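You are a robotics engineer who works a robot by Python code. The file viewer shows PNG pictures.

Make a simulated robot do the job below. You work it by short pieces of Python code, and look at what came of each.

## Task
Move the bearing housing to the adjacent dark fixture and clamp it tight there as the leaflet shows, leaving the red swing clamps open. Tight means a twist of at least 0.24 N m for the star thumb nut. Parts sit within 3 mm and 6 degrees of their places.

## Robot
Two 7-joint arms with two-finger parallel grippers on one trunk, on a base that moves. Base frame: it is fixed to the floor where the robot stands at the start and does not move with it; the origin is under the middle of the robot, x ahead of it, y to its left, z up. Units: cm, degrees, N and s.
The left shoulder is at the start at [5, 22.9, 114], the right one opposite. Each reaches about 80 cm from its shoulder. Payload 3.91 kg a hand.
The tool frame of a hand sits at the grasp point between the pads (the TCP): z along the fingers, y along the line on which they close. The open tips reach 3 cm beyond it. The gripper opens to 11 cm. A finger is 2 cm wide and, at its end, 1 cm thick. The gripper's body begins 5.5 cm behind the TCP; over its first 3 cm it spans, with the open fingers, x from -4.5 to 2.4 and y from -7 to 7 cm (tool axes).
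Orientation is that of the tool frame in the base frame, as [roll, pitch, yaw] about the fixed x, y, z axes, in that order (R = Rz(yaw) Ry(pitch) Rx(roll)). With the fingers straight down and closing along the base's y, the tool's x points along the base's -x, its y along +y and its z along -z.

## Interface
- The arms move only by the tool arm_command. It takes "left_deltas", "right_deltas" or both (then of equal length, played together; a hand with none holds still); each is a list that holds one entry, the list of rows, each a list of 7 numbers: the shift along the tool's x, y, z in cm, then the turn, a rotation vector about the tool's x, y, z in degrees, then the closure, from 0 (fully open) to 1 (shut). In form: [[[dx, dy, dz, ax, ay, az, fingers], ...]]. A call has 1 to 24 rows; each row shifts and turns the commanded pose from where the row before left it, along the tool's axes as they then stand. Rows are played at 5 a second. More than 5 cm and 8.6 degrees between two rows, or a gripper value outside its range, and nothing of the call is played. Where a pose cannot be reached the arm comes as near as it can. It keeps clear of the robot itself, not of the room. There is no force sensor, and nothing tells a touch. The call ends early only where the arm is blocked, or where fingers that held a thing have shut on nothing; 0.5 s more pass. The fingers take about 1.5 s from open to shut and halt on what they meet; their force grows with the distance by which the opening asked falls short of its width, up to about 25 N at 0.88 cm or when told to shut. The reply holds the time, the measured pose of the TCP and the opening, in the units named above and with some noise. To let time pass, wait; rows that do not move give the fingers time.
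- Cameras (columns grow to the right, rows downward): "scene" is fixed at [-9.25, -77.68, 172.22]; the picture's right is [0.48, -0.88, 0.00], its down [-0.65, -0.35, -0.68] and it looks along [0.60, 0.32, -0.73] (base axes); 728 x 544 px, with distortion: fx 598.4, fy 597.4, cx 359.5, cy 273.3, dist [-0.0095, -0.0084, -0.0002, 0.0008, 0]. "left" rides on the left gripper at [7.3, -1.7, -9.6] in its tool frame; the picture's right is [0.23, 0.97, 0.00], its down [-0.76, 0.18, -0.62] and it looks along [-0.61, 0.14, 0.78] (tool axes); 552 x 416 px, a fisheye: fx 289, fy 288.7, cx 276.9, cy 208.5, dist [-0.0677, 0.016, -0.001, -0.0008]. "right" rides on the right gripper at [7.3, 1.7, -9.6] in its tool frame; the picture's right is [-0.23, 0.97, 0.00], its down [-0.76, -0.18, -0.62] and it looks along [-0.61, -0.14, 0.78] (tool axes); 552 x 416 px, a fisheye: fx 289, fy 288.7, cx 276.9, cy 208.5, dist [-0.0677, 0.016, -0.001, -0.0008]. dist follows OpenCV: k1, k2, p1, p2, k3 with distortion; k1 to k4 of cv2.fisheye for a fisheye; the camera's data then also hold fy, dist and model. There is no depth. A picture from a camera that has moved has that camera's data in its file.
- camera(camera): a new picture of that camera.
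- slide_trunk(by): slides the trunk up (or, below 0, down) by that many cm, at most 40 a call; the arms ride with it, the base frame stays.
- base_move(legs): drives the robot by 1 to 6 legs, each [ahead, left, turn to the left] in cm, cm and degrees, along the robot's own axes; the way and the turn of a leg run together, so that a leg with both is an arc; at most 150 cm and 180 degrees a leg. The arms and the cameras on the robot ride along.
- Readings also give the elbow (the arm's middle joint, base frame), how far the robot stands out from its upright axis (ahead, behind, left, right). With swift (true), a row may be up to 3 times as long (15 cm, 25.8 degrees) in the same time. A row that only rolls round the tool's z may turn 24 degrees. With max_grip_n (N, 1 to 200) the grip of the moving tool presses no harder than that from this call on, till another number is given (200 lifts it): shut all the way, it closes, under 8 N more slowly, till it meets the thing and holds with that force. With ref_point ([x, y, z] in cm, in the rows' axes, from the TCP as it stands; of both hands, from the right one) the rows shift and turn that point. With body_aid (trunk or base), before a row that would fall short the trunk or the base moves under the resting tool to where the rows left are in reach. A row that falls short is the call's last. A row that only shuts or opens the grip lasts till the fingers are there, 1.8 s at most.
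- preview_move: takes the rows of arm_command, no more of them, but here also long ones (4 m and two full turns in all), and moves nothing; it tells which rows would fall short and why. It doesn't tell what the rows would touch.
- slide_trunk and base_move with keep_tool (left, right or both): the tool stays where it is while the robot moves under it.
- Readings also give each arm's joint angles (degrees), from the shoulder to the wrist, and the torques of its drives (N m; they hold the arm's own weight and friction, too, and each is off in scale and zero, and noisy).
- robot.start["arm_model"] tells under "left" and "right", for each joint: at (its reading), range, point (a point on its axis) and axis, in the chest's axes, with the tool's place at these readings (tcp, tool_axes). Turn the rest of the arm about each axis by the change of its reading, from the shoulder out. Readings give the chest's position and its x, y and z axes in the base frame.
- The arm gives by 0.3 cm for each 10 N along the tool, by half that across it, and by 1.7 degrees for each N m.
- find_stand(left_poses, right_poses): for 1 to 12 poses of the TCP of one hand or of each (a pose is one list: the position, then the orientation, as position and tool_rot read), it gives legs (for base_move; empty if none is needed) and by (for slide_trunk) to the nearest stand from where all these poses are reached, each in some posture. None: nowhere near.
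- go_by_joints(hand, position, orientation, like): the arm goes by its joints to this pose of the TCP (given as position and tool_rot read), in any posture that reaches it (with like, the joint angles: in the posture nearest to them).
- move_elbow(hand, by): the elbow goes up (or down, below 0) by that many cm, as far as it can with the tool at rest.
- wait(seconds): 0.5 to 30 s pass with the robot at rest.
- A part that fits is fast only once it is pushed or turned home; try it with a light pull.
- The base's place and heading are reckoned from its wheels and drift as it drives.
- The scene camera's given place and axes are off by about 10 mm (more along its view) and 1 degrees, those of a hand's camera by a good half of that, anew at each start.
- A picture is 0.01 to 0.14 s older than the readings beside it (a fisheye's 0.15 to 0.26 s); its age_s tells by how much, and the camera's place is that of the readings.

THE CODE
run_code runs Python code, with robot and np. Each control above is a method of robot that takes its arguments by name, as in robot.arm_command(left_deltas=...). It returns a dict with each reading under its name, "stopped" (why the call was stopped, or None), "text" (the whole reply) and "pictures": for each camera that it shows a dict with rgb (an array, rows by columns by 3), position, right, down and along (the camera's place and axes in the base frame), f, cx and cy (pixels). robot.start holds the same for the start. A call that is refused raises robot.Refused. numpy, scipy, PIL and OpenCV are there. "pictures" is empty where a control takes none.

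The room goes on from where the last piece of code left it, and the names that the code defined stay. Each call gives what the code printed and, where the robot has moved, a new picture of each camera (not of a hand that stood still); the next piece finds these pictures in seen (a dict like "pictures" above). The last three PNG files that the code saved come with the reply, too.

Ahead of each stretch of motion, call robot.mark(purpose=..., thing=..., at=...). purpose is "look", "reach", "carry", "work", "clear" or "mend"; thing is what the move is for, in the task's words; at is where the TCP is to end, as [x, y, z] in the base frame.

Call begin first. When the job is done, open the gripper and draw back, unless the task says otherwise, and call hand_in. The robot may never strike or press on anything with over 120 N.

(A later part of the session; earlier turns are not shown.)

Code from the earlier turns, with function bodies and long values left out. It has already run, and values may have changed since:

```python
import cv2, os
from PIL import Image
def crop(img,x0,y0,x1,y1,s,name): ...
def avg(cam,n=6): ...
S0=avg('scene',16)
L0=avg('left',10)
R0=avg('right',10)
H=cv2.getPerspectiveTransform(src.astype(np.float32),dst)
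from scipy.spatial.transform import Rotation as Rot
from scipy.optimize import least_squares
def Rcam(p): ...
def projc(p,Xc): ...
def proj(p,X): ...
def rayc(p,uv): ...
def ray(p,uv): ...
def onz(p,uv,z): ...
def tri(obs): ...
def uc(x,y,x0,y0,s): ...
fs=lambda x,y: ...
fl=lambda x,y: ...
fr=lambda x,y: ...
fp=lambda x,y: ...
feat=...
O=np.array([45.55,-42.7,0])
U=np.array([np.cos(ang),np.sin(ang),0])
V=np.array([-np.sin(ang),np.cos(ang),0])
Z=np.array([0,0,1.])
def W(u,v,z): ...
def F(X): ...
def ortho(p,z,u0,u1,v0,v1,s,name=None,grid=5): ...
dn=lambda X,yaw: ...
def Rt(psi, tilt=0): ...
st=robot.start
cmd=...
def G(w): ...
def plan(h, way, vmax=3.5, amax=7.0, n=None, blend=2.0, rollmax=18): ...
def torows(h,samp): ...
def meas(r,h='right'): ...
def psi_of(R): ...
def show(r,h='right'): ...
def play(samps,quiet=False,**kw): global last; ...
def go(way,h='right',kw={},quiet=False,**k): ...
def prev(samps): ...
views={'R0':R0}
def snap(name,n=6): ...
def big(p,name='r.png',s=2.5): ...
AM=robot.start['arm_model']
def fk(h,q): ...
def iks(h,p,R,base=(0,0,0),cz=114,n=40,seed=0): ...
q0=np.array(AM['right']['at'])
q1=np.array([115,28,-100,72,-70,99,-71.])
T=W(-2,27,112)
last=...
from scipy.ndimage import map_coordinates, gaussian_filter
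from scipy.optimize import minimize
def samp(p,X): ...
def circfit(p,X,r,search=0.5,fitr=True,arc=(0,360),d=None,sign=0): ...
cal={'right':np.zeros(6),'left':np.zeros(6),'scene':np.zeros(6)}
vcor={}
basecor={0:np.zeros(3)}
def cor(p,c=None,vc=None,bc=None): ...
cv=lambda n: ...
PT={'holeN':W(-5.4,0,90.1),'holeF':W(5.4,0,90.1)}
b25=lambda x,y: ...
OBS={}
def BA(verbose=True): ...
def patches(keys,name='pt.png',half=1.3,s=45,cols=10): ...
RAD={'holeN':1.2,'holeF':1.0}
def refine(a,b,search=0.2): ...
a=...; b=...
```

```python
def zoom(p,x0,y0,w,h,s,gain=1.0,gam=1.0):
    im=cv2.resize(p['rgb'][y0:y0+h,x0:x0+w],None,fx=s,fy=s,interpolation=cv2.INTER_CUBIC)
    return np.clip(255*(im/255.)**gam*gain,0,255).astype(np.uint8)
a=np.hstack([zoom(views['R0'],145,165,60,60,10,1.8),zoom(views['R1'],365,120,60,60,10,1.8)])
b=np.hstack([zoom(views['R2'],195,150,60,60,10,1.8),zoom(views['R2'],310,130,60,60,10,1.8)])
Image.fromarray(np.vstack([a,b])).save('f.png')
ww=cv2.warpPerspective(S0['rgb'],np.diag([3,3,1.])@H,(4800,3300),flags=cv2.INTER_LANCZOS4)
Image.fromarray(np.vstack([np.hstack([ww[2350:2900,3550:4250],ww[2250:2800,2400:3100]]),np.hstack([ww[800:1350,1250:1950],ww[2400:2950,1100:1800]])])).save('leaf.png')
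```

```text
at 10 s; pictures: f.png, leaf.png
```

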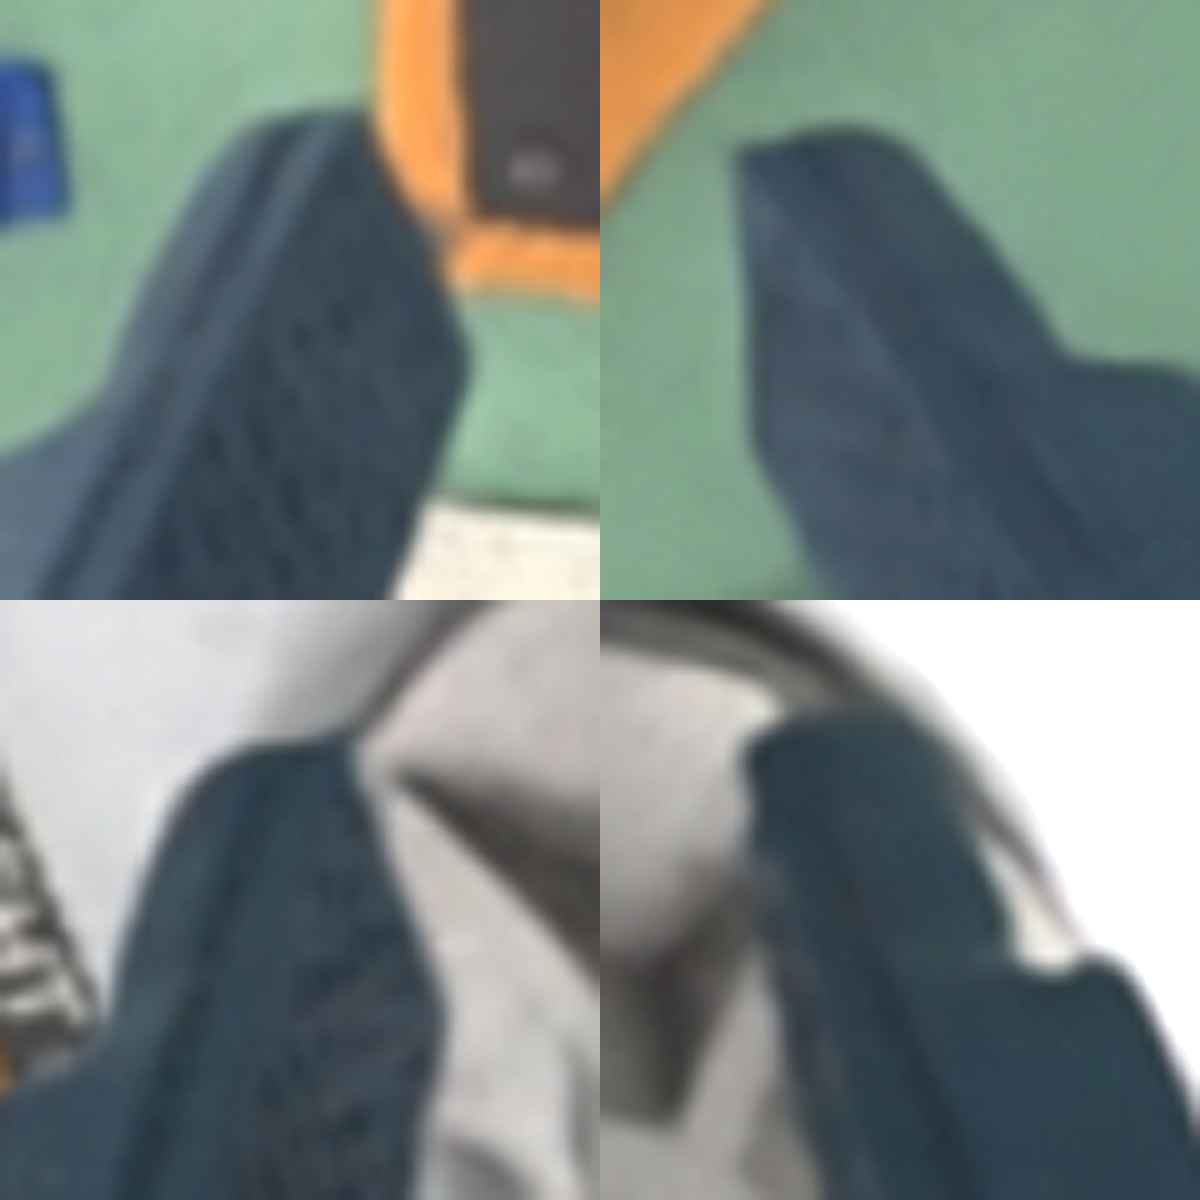

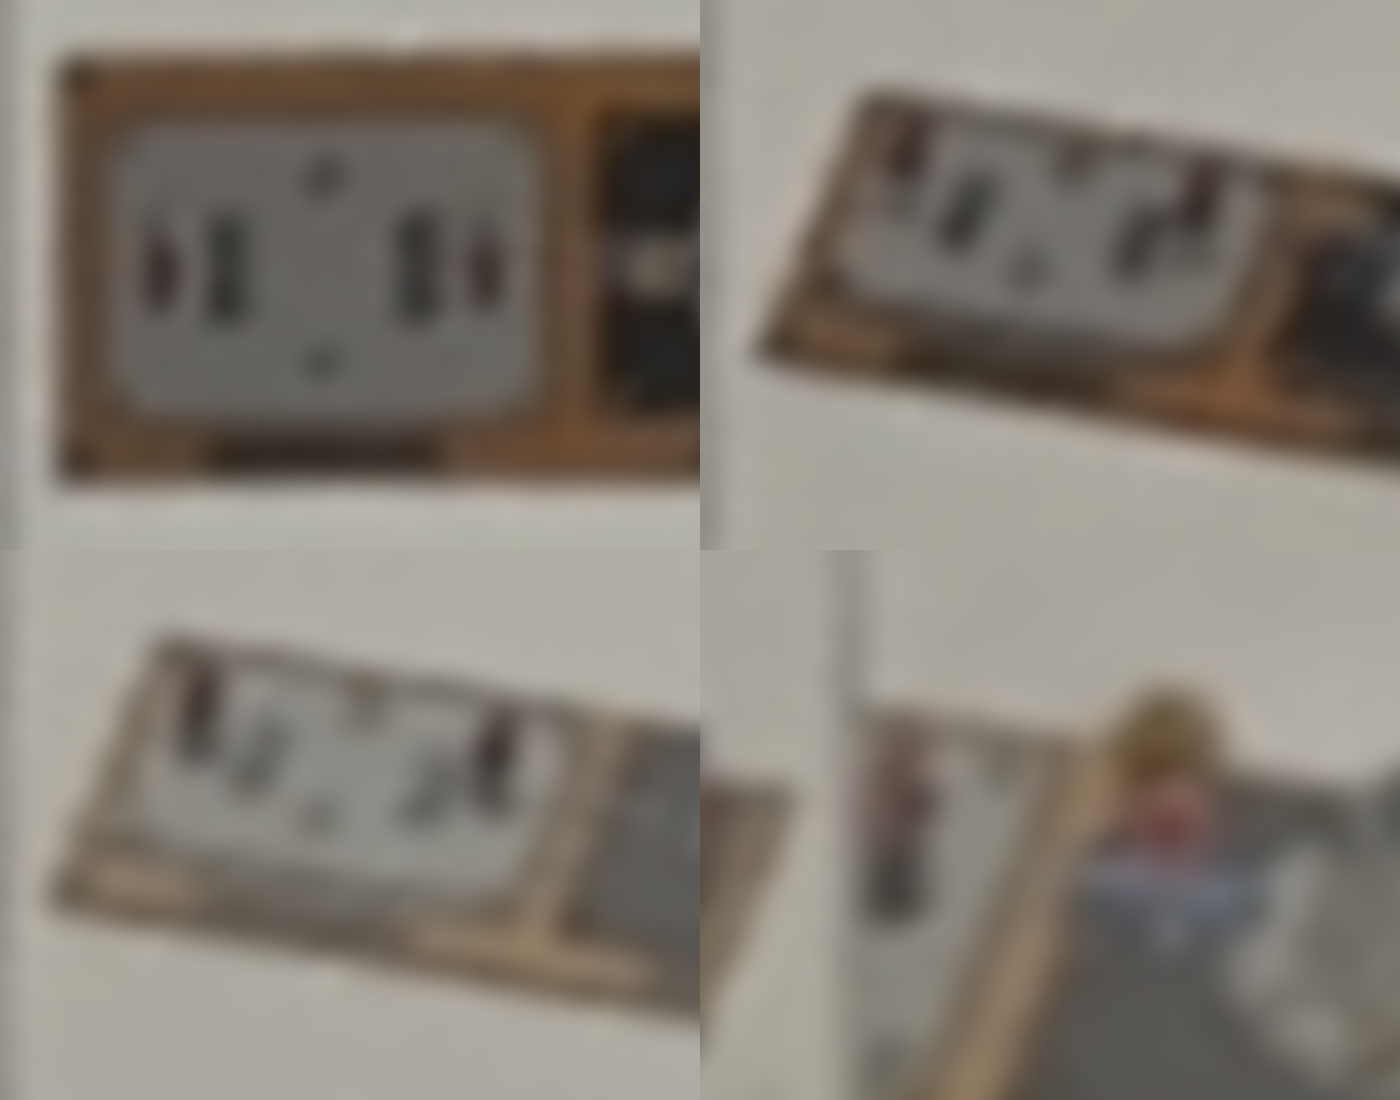

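```python
for n in ['R1','R2']:
    p=views[n];t,R=p['read'];print(R.inv().apply(p['position']-t)*10,(R.inv().as_matrix()@Rcam(p)).T.ravel()*100)
p=views['R0'];t,R=meas(st);print(R.inv().apply(p['position']-t)*10,(R.inv().as_matrix()@Rcam(p)).T.ravel()*100)
views['R0']['read']=meas(st)
CT=np.mean([views[n]['read'][1].inv().apply(views[n]['position']-views[n]['read'][0]) for n in ['R0','R1','R2']],0)
CR=Rot.concatenate([views[n]['read'][1].inv()*Rot.from_matrix(Rcam(views[n])) for n in ['R0','R1','R2']]).mean().as_matrix()
toolcam=dict(R0);toolcam.pop('R0',None);toolcam.update(position=CT,right=CR[:,0],down=CR[:,1],along=CR[:,2],name='tool',stand=0)
FING=[((1,-1,11),uc(372,105,145,165,10)),((-1,-1,11),uc(473,362,145,165,10)),((1,1,11),uc(133,150,365,120,10)),((-1,1,11),uc(153,447,365,120,10)),
((1,-1,4.98),uc(352,133,195,150,10)),((-1,-1,4.98),uc(446,405,195,150,10)),((1,1,4.98),uc(140,143,310,130,10))]
tc=cor(toolcam)
for (sx,sy,w),uv in FING: print(sx,sy,w,onz(tc,uv,3),onz(toolcam,uv,3))
GROUPS=[['dNL','dFL','dNR','dFR','bNR','bFR','bNL','bFL'],['holeN','holeF'],['oNR','oFR','oNL','oFL']]
fing=np.array([0.9,0,3.0])
def BA(verbose=True):
    global fing
    pn=list(PT);vn=sorted({a for a,b in OBS if views[a]['cam']!='scene'});sn=sorted({views[a]['stand'] for a,b in OBS}-{REF});cn=['right','left','scene']
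    byv={}
    for (a,b),uv in OBS.items(): byv.setdefault(a,[]).append((pn.index(b),uv))
    x0=np.r_[np.concatenate([cal[c] for c in cn]),np.concatenate([PT[n] for n in pn]),np.zeros(6*len(vn)),np.zeros(3*len(sn)),fing]
    P0=np.array([PT[n] for n in pn]);ix=lambda l:[pn.index(n) for n in l]
    def un(x):
        i=18+3*len(pn);j=i+6*len(vn)
        return dict(zip(cn,x[:18].reshape(3,6))),x[18:i].reshape(-1,3),dict(zip(vn,x[i:j].reshape(-1,6))),dict(zip(sn,x[j:-3].reshape(-1,3)))
    def f(x,rep=False):
        c,X,vc,bc=un(x);r=[]
        for a,l in byv.items():
            p=views[a];q=cor(p,c[p['cam']],vc.get(a,np.zeros(6)),bc.get(p['stand'],np.zeros(3)))
            e=proj(q,X[[i for i,_ in l]])-np.array([u for _,u in l]);r.append(e.ravel()/0.3)
            if rep: print(a,'rms %.2f'%np.sqrt((e**2).mean()),'vc',vc.get(a),[(pn[l[i][0]],e[i]) for i in range(len(l)) if np.abs(e[i]).max()>0.8])
        q=cor(toolcam,c['right'],np.zeros(6),np.zeros(3));fa,fb,fz=x[-3:]
        e=proj(q,np.array([[sx*fa,sy*(w/2+fb),fz] for (sx,sy,w),_ in FING]))-np.array([u for _,u in FING]);r.append(e.ravel()/0.6)
        if rep: print('fingers',e.ravel(),x[-3:])
        r.append([fb/0.1,(fz-3)/0.05])
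        for g in GROUPS: z=X[ix(g),2];r.append((z-z.mean())/0.015)
        r.append((X[ix(['dNL','dFL','dNR','dFR'])].mean(0)-X[ix(['holeN','holeF'])].mean(0))[:2]/0.02)
        for k in 'dbo': r.append((X[ix([k+'NL',k+'FR'])].sum(0)-X[ix([k+'NR',k+'FL'])].sum(0))/0.02)
        r+= [c['right']/0.4,c['left']/0.4,c['scene']/0.9,(X-P0).ravel()/30]+[v/np.r_[[.045]*3,[.05]*3] for v in vc.values()]+[b/3 for b in bc.values()]
        return np.concatenate(r)
    s=least_squares(f,x0,loss='soft_l1',f_scale=2,max_nfev=25)
    c,X,vc,bc=un(s.x);cal.update(c);vcor.update(vc);basecor.clear();basecor.update(bc);PT.update(zip(pn,X));fing=s.x[-3:]
    sd=un(np.sqrt(np.diag(np.linalg.inv(s.jac.T@s.jac))))
    if verbose: f(s.x,True)
    for k in cn: print(k,cal[k],sd[0][k])
    print('base',bc,sd[3])
    for n,e in zip(pn,sd[1]): print(n,F(PT[n]),e)
REF=0;toolcam['stand']=-1
BA()
a=ortho(cv('R1'),94.8,-5,5,14,41,50,grid=1);b=ortho(cv('R2'),94.8,-4,4,14,41,50,grid=1);c=ortho(cv('S2'),94.8,-4,4,14,41,50,grid=1)
Image.fromarray(np.vstack([a,b,c])).save('o.png')
```

```text
[ 72.19  18.15 -96.24] [-22.55  97.42   0.09 -76.3  -17.6  -62.2  -60.58 -14.1   78.3 ]
[ 73.83  18.44 -95.8 ] [-22.67  97.4    0.21 -76.15 -17.59 -62.38 -60.72 -14.3   78.16]
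[ 72.04  16.23 -96.47] [-22.83  97.36   0.05 -76.   -17.79 -62.51 -60.85 -14.31  78.05]
1 -1 11 [ 1.22 -4.82  3.  ] [ 0.86 -4.98  3.  ]
-1 -1 11 [-0.56 -4.94  3.  ] [-0.89 -5.1   3.  ]
1 1 11 [1.33 5.76 3.  ] [0.91 5.39 3.  ]
-1 1 11 [-0.45  5.79  3.  ] [-0.85  5.41  3.  ]
1 -1 4.98 [ 1.27 -1.95  3.  ] [ 0.88 -2.19  3.  ]
-1 -1 4.98 [-0.49 -1.98  3.  ] [-0.84 -2.22  3.  ]
1 1 4.98 [1.29 2.92 3.  ] [0.88 2.59 3.  ]
S0 rms 0.14 vc None []
L0 rms 0.25 vc [ 0.   -0.    0.    0.01  0.01 -0.  ] []
R0 rms 0.29 vc [-0.02  0.   -0.02  0.    0.02 -0.06] [('oNL', array([-0.85,  0.08]))]
R1 rms 0.25 vc [ 0.02  0.05 -0.03  0.01 -0.    0.1 ] []
R2 rms 0.23 vc [ 0.   -0.04  0.05 -0.02  0.    0.  ] []
fingers [-1.12 -0.2   0.55 -0.73  0.2   0.53 -0.23  0.17 -0.25  0.11  0.24  0.18 -0.18  0.06] [0.92 0.05 3.02]
right [-0.23  0.28 -0.85  0.44  0.18 -0.06] [0.04 0.05 0.13 0.15 0.1  0.12]
left [-0.1   0.22 -0.23  0.48  0.35  0.46] [0.17 0.21 0.17 0.21 0.19 0.15]
scene [ 0.03  0.6  -0.86 -0.09 -0.2  -0.26] [0.44 0.46 0.35 0.24 0.23 0.16]
base {} {}
holeN [-5.81 -0.25 89.67] [0.08 0.08 0.14]
holeF [ 4.99 -0.25 89.67] [0.08 0.08 0.14]
dNL [-8.12 10.91 89.87] [0.07 0.07 0.13]
dFL [ 7.25 10.9  89.87] [0.07 0.07 0.13]
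dNR [ -8.05 -11.4   89.87] [0.1  0.09 0.13]
dFR [  7.32 -11.41  89.87] [0.1  0.1  0.13]
bNR [-8.14 16.67 89.86] [0.07 0.06 0.13]
bFR [ 7.22 16.68 89.86] [0.06 0.06 0.13]
bNL [-8.12 39.08 89.86] [0.07 0.08 0.13]
bFL [ 7.24 39.09 89.87] [0.06 0.07 0.13]
oNR [-11.44 -14.14  87.55] [0.11 0.1  0.14]
oFR [ 10.72 -14.17  87.55] [0.12 0.11 0.14]
oNL [-11.48  41.82  87.55] [0.08 0.09 0.14]
oFL [10.69 41.8  87.55] [0.08 0.07 0.14]
at 10 s; pictures: o.png
```

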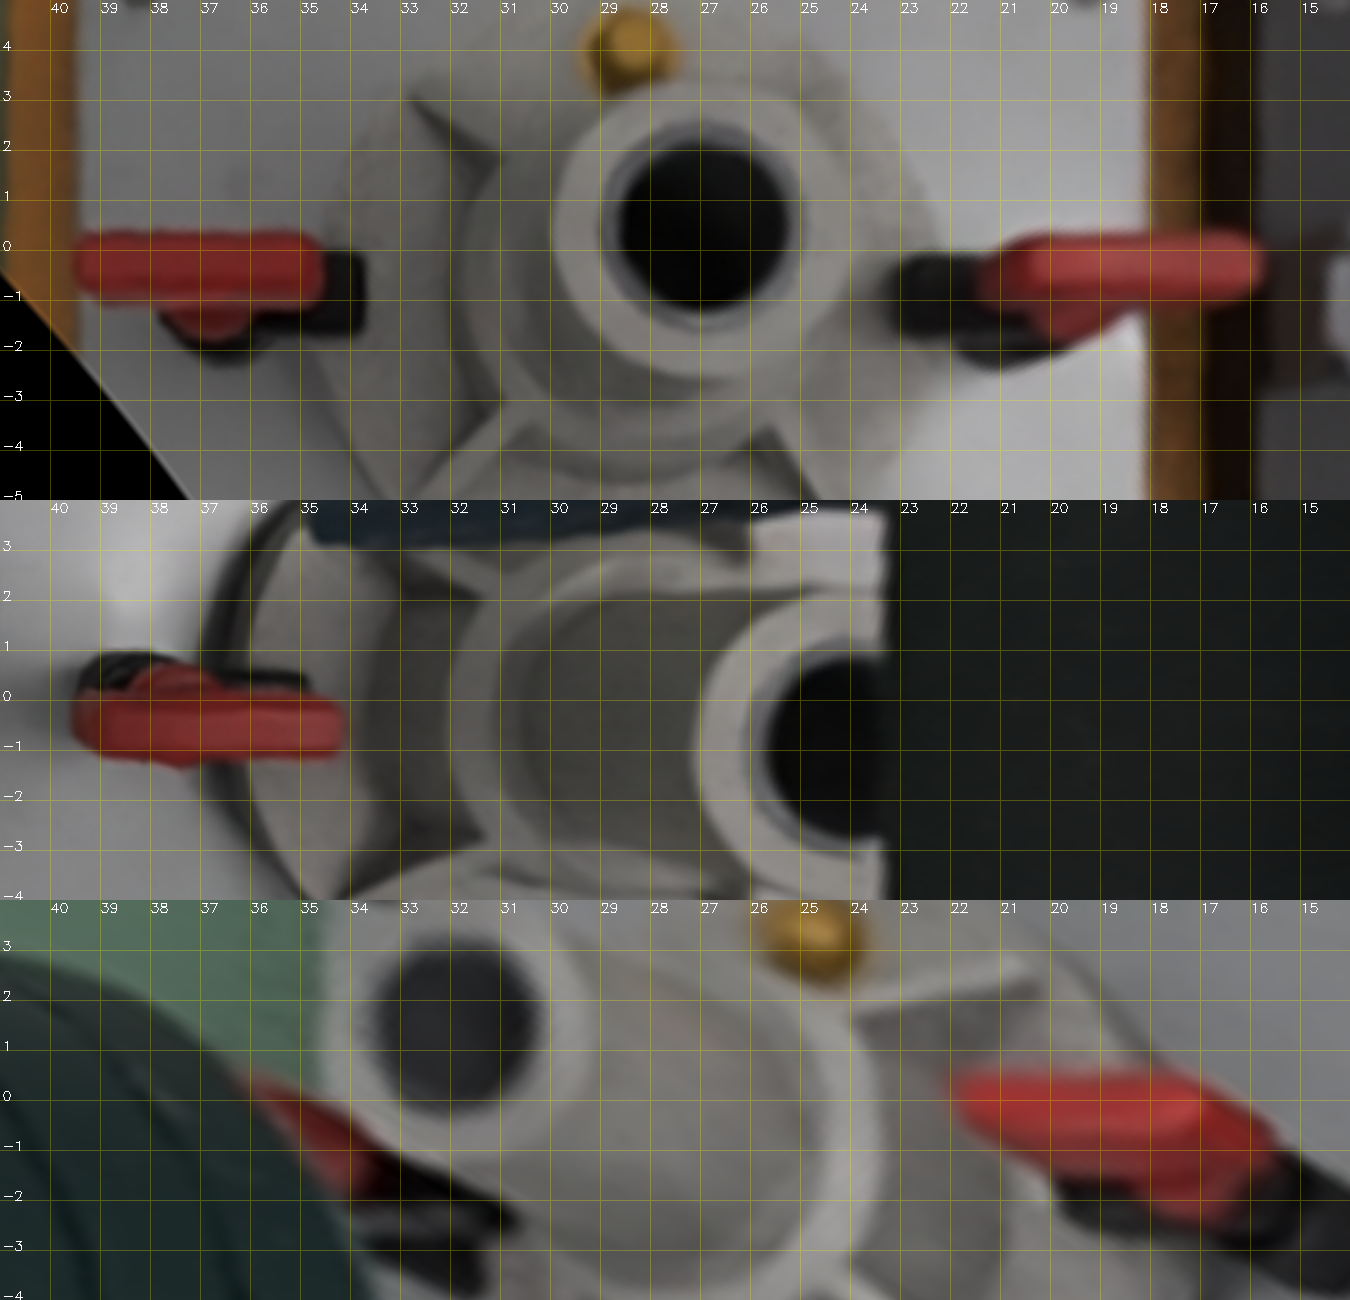

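```python
def grip(g,quiet=False,**kw):
    c=cmd['right'];return play({'right':[(c['p'],c['R'],g)]},quiet=quiet,**kw)
def roll(deg,dz=0,step=15,quiet=False,g=None,**kw):
    c=cmd['right'];N=max(2,int(np.ceil(abs(deg)/step+1)))
    w=np.minimum(1,np.minimum(np.arange(1,N+1),np.arange(N,0,-1))/2.0);s=np.cumsum(w)/w.sum()
    return play({'right':[(c['p']+Z*dz*x,c['R']*Rot.from_euler('z',-deg*x,degrees=True),c['g'] if g is None else g) for x in s]},quiet=quiet,**kw)
go([(W(-0.45,37.0,97.3),Rt(-90),G(3.2))],vmax=2.5)
snap('R3')
grip(1)
robot.mark(purpose='work',thing='left red swing clamp',at=list(cmd['right']['p']))
roll(12,step=5)
big(snap('R4'))
```

```text
t 11.1 stop None | F [-0.44 36.91 97.36] psi -90.0 | err [ 0.01 -0.09  0.06] [ 0.11  0.28 -0.  ] open 3.13
   q [99.4, 11.8, -104.4, 57.0, -75.2, 84.9, -25.4] tq [22.26, 1.13, 5.83, -1.46, -0.06, 0.04, 0.01] elbow [35.24, -27.05, 118.34] chest [-0.03, 0.03, 113.97]
t 11.9 stop None | F [-0.46 36.9  97.38] psi -90.0 | err [-0.01 -0.1   0.08] [ 0.07  0.19 -0.  ] open 1.19
   q [99.4, 11.8, -104.4, 57.2, -75.3, 84.8, -25.3] tq [21.99, 1.03, 5.77, -1.58, -0.14, -0.08, -0.01] elbow [35.24, -27.05, 118.34] chest [-0.04, 0.02, 113.97]
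t 13.1 stop None | F [-0.44 36.91 97.38] psi -78.2 | err [ 0.01 -0.09  0.08] [-0.08  0.11 -0.2 ] open 1.19
   q [99.1, 11.8, -103.7, 57.2, -76.1, 85.2, -36.9] tq [22.94, 0.15, 7.14, -1.56, -0.07, -0.45, -0.19] elbow [35.41, -27.41, 118.43] chest [-0.03, -0.01, 113.97]
at 13 s; pictures: scene, right, r.png
```

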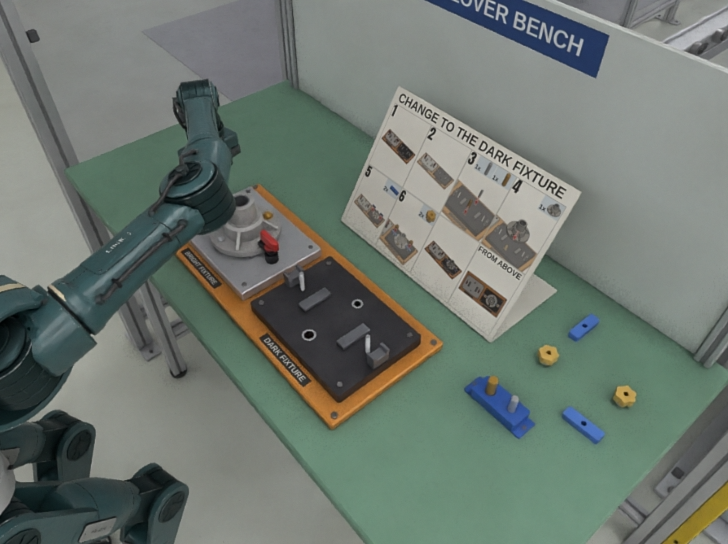

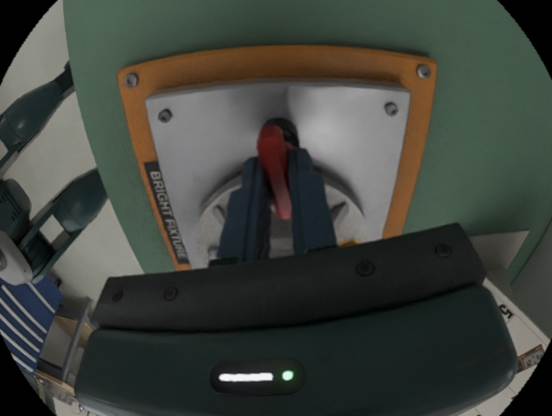

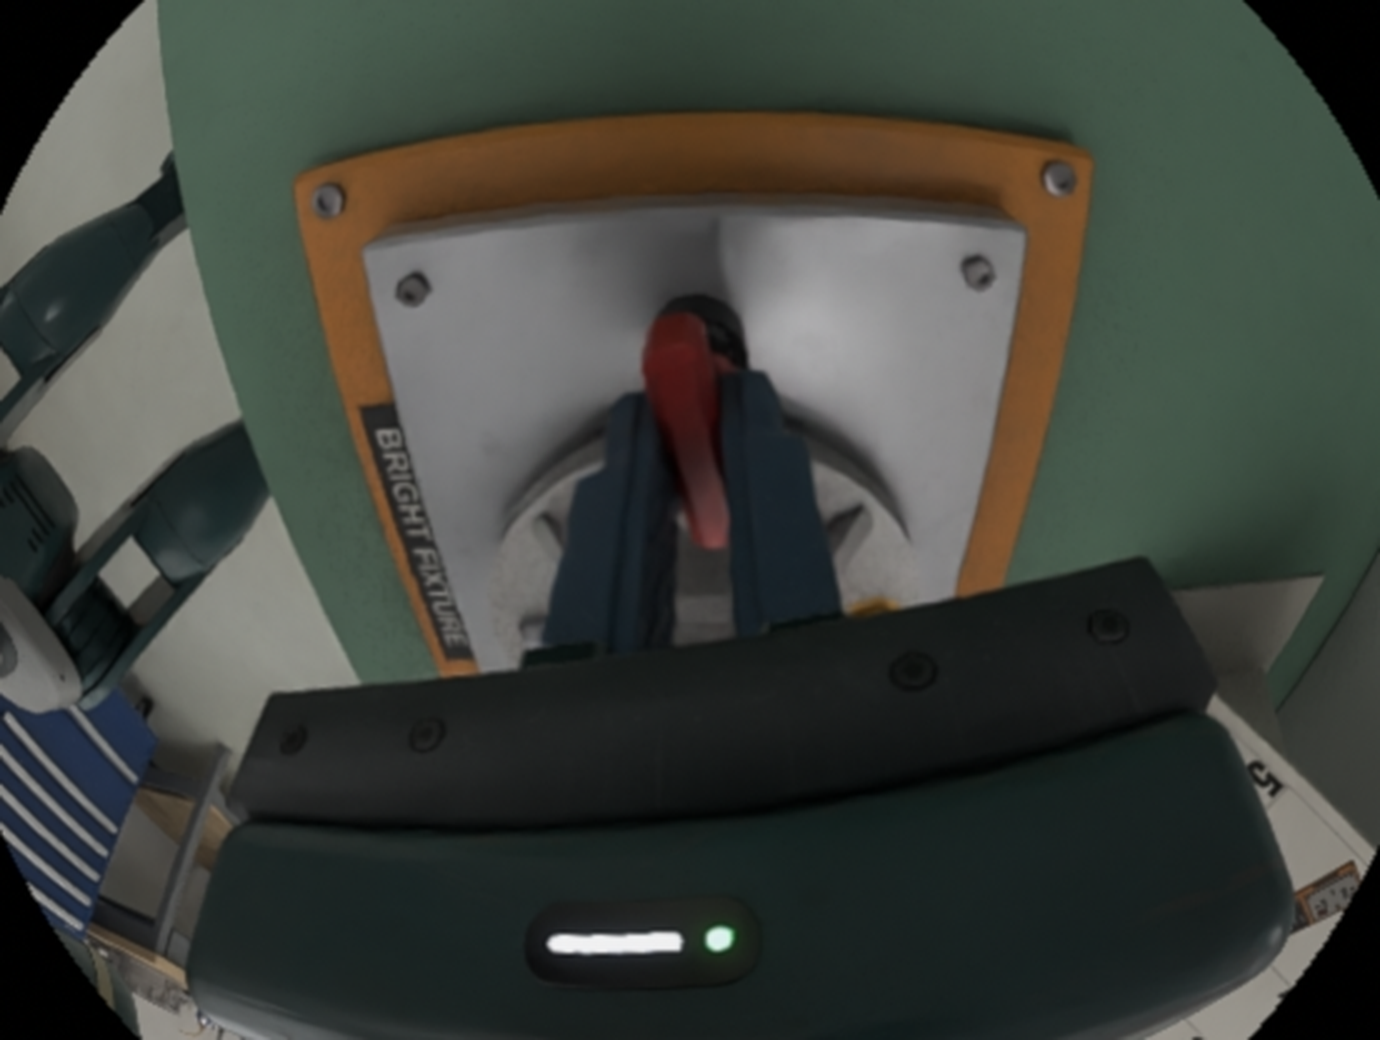

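```python
roll(78,step=10)
big(snap('R5'))
S3=avg('scene',6);crop(S3['rgb'],170,150,330,300,7,'s.png')
```

```text
t 15.4 stop None | F [-0.45 37.05 97.31] psi 0.0 | err [0.   0.05 0.01] [-0.  0.  0.] open 1.19
   q [97.5, 12.0, -100.6, 56.8, -79.0, 86.5, -115.0] tq [21.39, 0.78, 6.17, -1.22, -0.18, -0.06, -0.05] elbow [35.42, -27.45, 118.11] chest [-0.01, 0.01, 114.03]
at 15 s; pictures: scene, right, r.png, s.png
```

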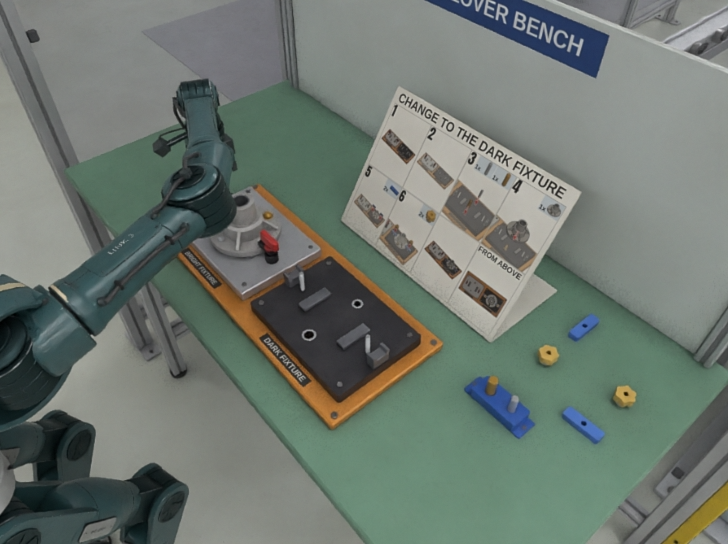

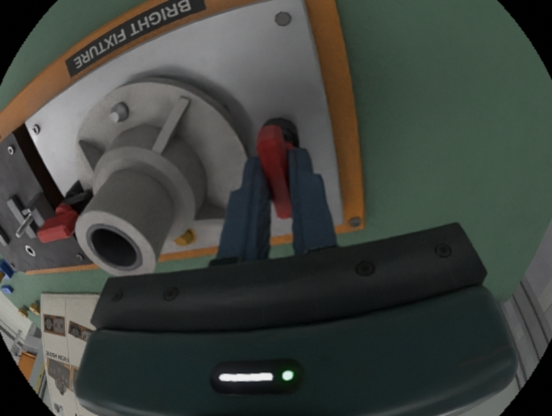

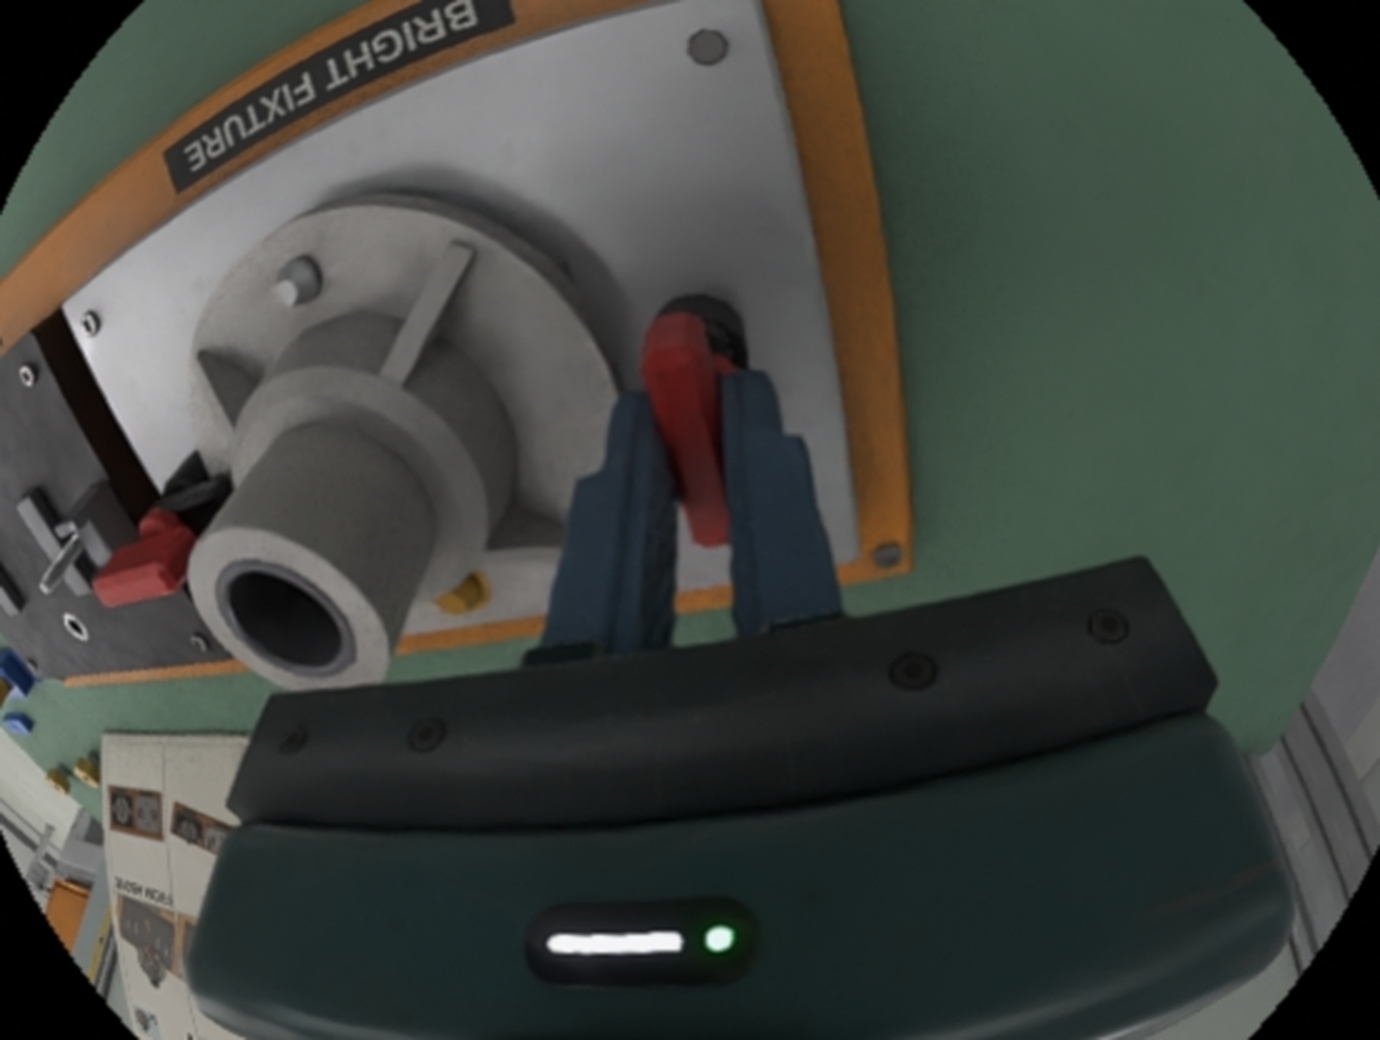

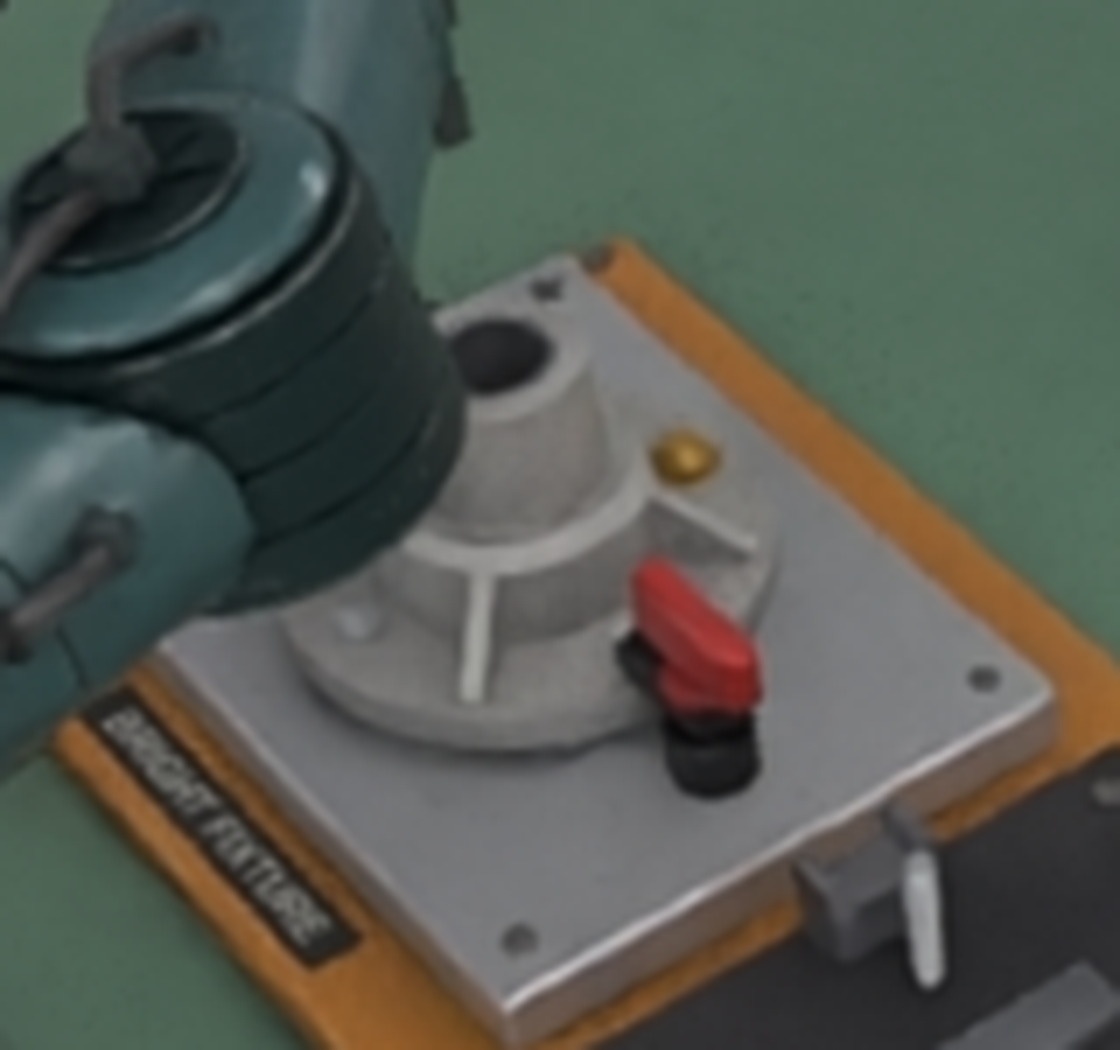

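```python
robot.mark(purpose='clear',thing='left red swing clamp',at=list(W(-0.45,37,105)))
grip(G(3.6))
robot.mark(purpose='reach',thing='right red swing clamp',at=list(W(-0.45,18.75,97.3)))
go([(W(-0.45,37,101),None,None),(W(-0.45,35,105.5),Rt(-12),None),(W(-0.45,22,106),Rt(-75),None),(W(-0.45,18.75,103),Rt(-90),None)],amax=8,blend=1.5)
big(snap('R6'))
for n in views: views[n].setdefault('cam','right');views[n].setdefault('stand',0);views[n]['name']=n
for k,xy in dict(bNL=(412,290),bFL=(978,272),oFL=(1059,179),oNL=(328,201)).items(): OBS[('R4',k)]=b25(*xy)
for k,xy in dict(bNL=(707,47),oFL=(887,554),bNR=(91,323),dNL=(28,376),holeF=(75,627),dFL=(199,642)).items(): OBS[('R5',k)]=b25(*xy)
OBS[('S0','bFL')]=uc(547,289,170,150,7)
BA()
a=ortho(cv('R6'),95.7,-5,5,10,30,50,grid=1);Image.fromarray(a).save('o.png')
```

```text
t 16.1 stop None | F [-0.44 37.04 97.31] psi 0.0 | err [0.01 0.04 0.01] [-0.  0.  0.] open 3.59
   q [97.5, 12.0, -100.6, 56.8, -79.0, 86.5, -115.0] tq [21.84, 0.68, 5.94, -0.98, -0.09, 0.03, 0.0] elbow [35.42, -27.45, 118.11] chest [-0.01, 0.01, 114.03]
t 19.5 stop None | F [ -0.46  18.86 102.89] psi -90.0 | err [-0.01  0.11 -0.11] [-0.07 -0.19 -0.  ] open 3.59
   q [110.0, 43.1, -105.7, 85.1, -75.6, 89.4, -29.0] tq [17.05, -1.11, 7.43, -1.71, -0.1, 0.01, -0.09] elbow [27.55, -42.44, 121.66] chest [-0.01, 0.0, 114.02]
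S0 rms 0.15 vc None []
L0 rms 0.23 vc [ 0.   -0.    0.    0.01  0.01 -0.  ] []
R0 rms 0.28 vc [-0.01 -0.   -0.02 -0.03  0.03  0.04] [('oNL', array([-0.83, -0.36]))]
R1 rms 0.25 vc [ 0.02  0.05 -0.04  0.02  0.01  0.34] []
R2 rms 0.44 vc [-0.03 -0.04  0.05 -0.02  0.04  0.08] []
R4 rms 0.40 vc [ 0.1  -0.06 -0.01 -0.03 -0.07 -0.12] []
R5 rms 0.25 vc [-0.05  0.06  0.01  0.04 -0.   -0.19] []
fingers [-1.03 -0.05  0.72 -0.62 -0.08  0.42 -0.45  0.06 -0.52  0.27  0.07  0.29 -0.17 -0.  ] [0.93 0.08 3.02]
right [-0.21  0.25 -0.95  0.27  0.11  0.04] [0.03 0.04 0.1  0.11 0.09 0.1 ]
left [-0.12  0.25 -0.28  0.48  0.39  0.32] [0.16 0.19 0.16 0.2  0.18 0.14]
scene [ 0.25  1.02 -0.74  0.19 -0.3  -0.31] [0.39 0.37 0.3  0.19 0.19 0.15]
base {} {}
holeN [-5.74 -0.26 89.79] [0.07 0.07 0.11]
holeF [ 5.08 -0.24 89.79] [0.07 0.07 0.1 ]
dNL [-8.03 10.9  89.96] [0.06 0.06 0.09]
dFL [ 7.33 10.92 89.96] [0.06 0.06 0.1 ]
dNR [ -7.98 -11.42  89.96] [0.09 0.08 0.1 ]
dFR [  7.4  -11.4   89.96] [0.09 0.08 0.1 ]
bNR [-8.07 16.67 89.95] [0.05 0.05 0.09]
bFR [ 7.29 16.73 89.96] [0.05 0.05 0.1 ]
bNL [-8.14 39.04 89.96] [0.04 0.05 0.09]
bFL [ 7.22 39.12 89.96] [0.05 0.05 0.1 ]
oNR [-11.37 -14.17  87.67] [0.1  0.09 0.11]
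oFR [ 10.78 -14.09  87.67] [0.11 0.09 0.11]
oNL [-11.5   41.75  87.67] [0.06 0.06 0.11]
oFL [10.65 41.84 87.67] [0.06 0.05 0.11]
at 19 s; pictures: scene, right, r.png, o.png
```

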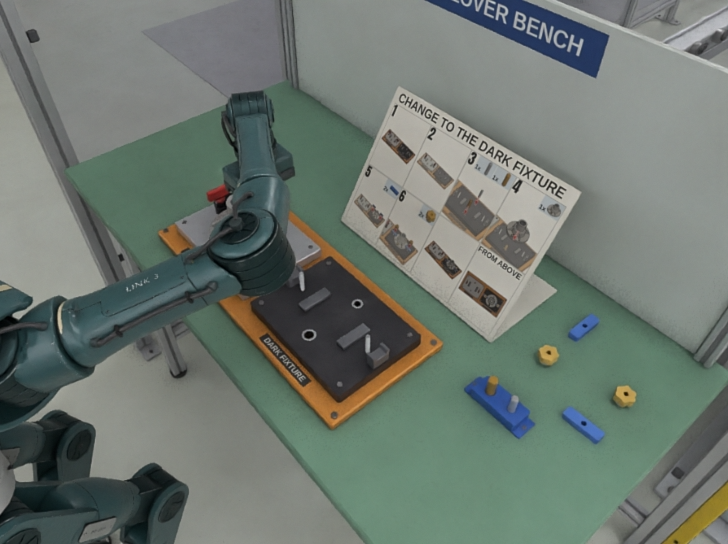

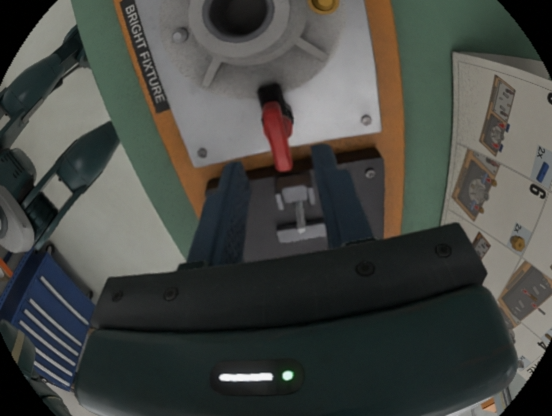

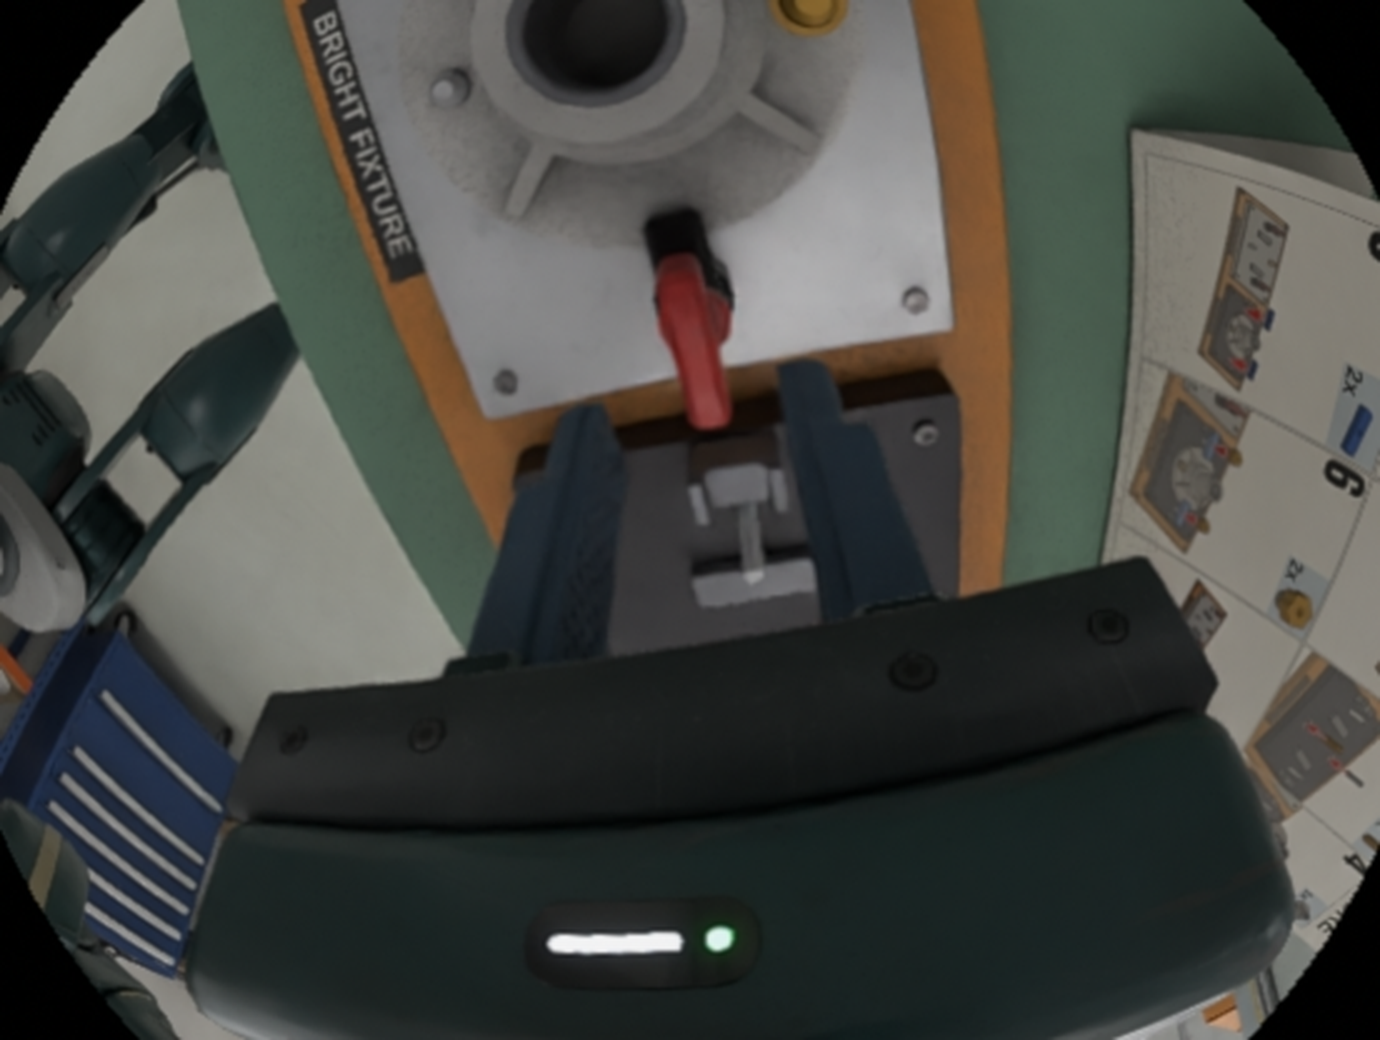

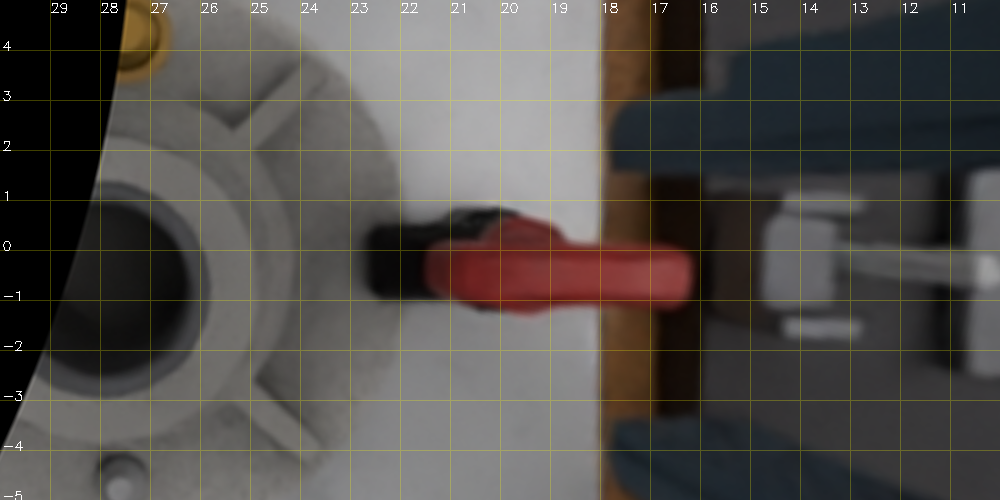

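```python
go([(W(-0.42,18.72,97.3),Rt(-90),G(3.2))],vmax=2.5)
snap('R7')
grip(1)
robot.mark(purpose='work',thing='right red swing clamp',at=list(cmd['right']['p']))
r=roll(-10,step=5)
if r['right_opening']<1.3 and abs(r['right_joint torques'][6])<0.4:
    roll(-80,step=10)
big(snap('R8'))
for n in views:
    p=views[n]
    if 'cmd' in p:
        Rp=Rot.from_matrix(Rcam(p)@CR.T);tp=p['position']-Rp.apply([7.305,1.7,-9.6]);c=p['cmd']
        print(n,'pic',tp-c['p'],(Rp*c['R'].inv()).as_rotvec(degrees=True),'read',p['read'][0]-c['p'],(p['read'][1]*c['R'].inv()).as_rotvec(degrees=True))
```

```text
t 20.9 stop None | F [-0.3  18.84 97.25] psi -89.9 | err [ 0.12  0.12 -0.05] [-0.04 -0.09  0.1 ] open 3.27
   q [105.6, 43.7, -109.1, 86.8, -78.3, 82.6, -28.5] tq [17.6, -0.61, 7.14, -1.21, -0.09, -0.09, 0.08] elbow [28.16, -43.07, 119.56] chest [-0.01, 0.14, 113.99]
t 21.6 stop None | F [-0.62 18.72 97.2 ] psi -89.9 | err [-0.2  0.  -0.1] [0.  0.  0.1] open 1.22
   q [105.6, 43.7, -109.1, 87.0, -78.2, 82.7, -28.3] tq [19.37, -0.39, 7.36, -2.11, -0.62, -0.54, -0.04] elbow [28.02, -42.72, 119.83] chest [-0.05, 0.15, 113.99]
t 22.6 stop None | F [-0.62 18.72 97.2 ] psi -99.3 | err [-0.2  0.  -0.1] [-0.03  0.14  0.7 ] open 1.22
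   q [105.8, 43.8, -109.3, 87.2, -78.1, 82.6, -18.7] tq [19.23, 0.16, 7.64, -2.98, -0.26, 0.15, 0.09] elbow [28.1, -43.0, 119.6] chest [0.01, 0.15, 113.99]
t 24.9 stop None | F [-0.63 18.72 97.2 ] psi -179.6 | err [-0.21 -0.   -0.1 ] [0.04 0.09 0.4 ] open 1.22
   q [109.3, 42.7, -114.8, 87.0, -75.0, 79.7, 60.8] tq [19.45, -0.45, 6.93, -3.88, -0.91, -0.3, 0.12] elbow [28.01, -42.43, 121.04] chest [-0.06, 0.17, 114.01]
R1 pic [ 0.08 -0.03 -0.01] [ 0.13  0.23 -0.12] read [-0.07 -0.02 -0.02] [ 0.01  0.22 -0.2 ]
R2 pic [ 0.24  0.07 -0.06] [ 0.15  0.11 -0.19] read [ 0.09  0.04 -0.04] [ 0.13  0.06 -0.2 ]
R3 pic [ 0.07 -0.15 -0.04] [ 0.    0.19 -0.01] read [-0.02 -0.09  0.06] [ 0.11  0.28 -0.  ]
R4 pic [-0.06 -0.08 -0.07] [-0.03 -0.06 -0.21] read [-0.02 -0.09  0.08] [-0.08  0.11 -0.2 ]
R5 pic [ 0.18 -0.04 -0.02] [-0.04 -0.05  0.03] read [0.02 0.04 0.01] [-0.  0.  0.]
R6 pic [0.18 0.1  0.02] [-0.05 -0.24 -0.03] read [ 0.03  0.11 -0.11] [-0.07 -0.19 -0.  ]
R7 pic [ 0.19  0.07 -0.12] [ 0.04 -0.15  0.19] read [ 0.15  0.07 -0.05] [-0.04 -0.09  0.1 ]
R8 pic [-0.09  0.06 -0.01] [-0.08  0.04  0.36] read [-0.2   0.08 -0.1 ] [0.04 0.09 0.4 ]
at 25 s; pictures: scene, right, r.png
```

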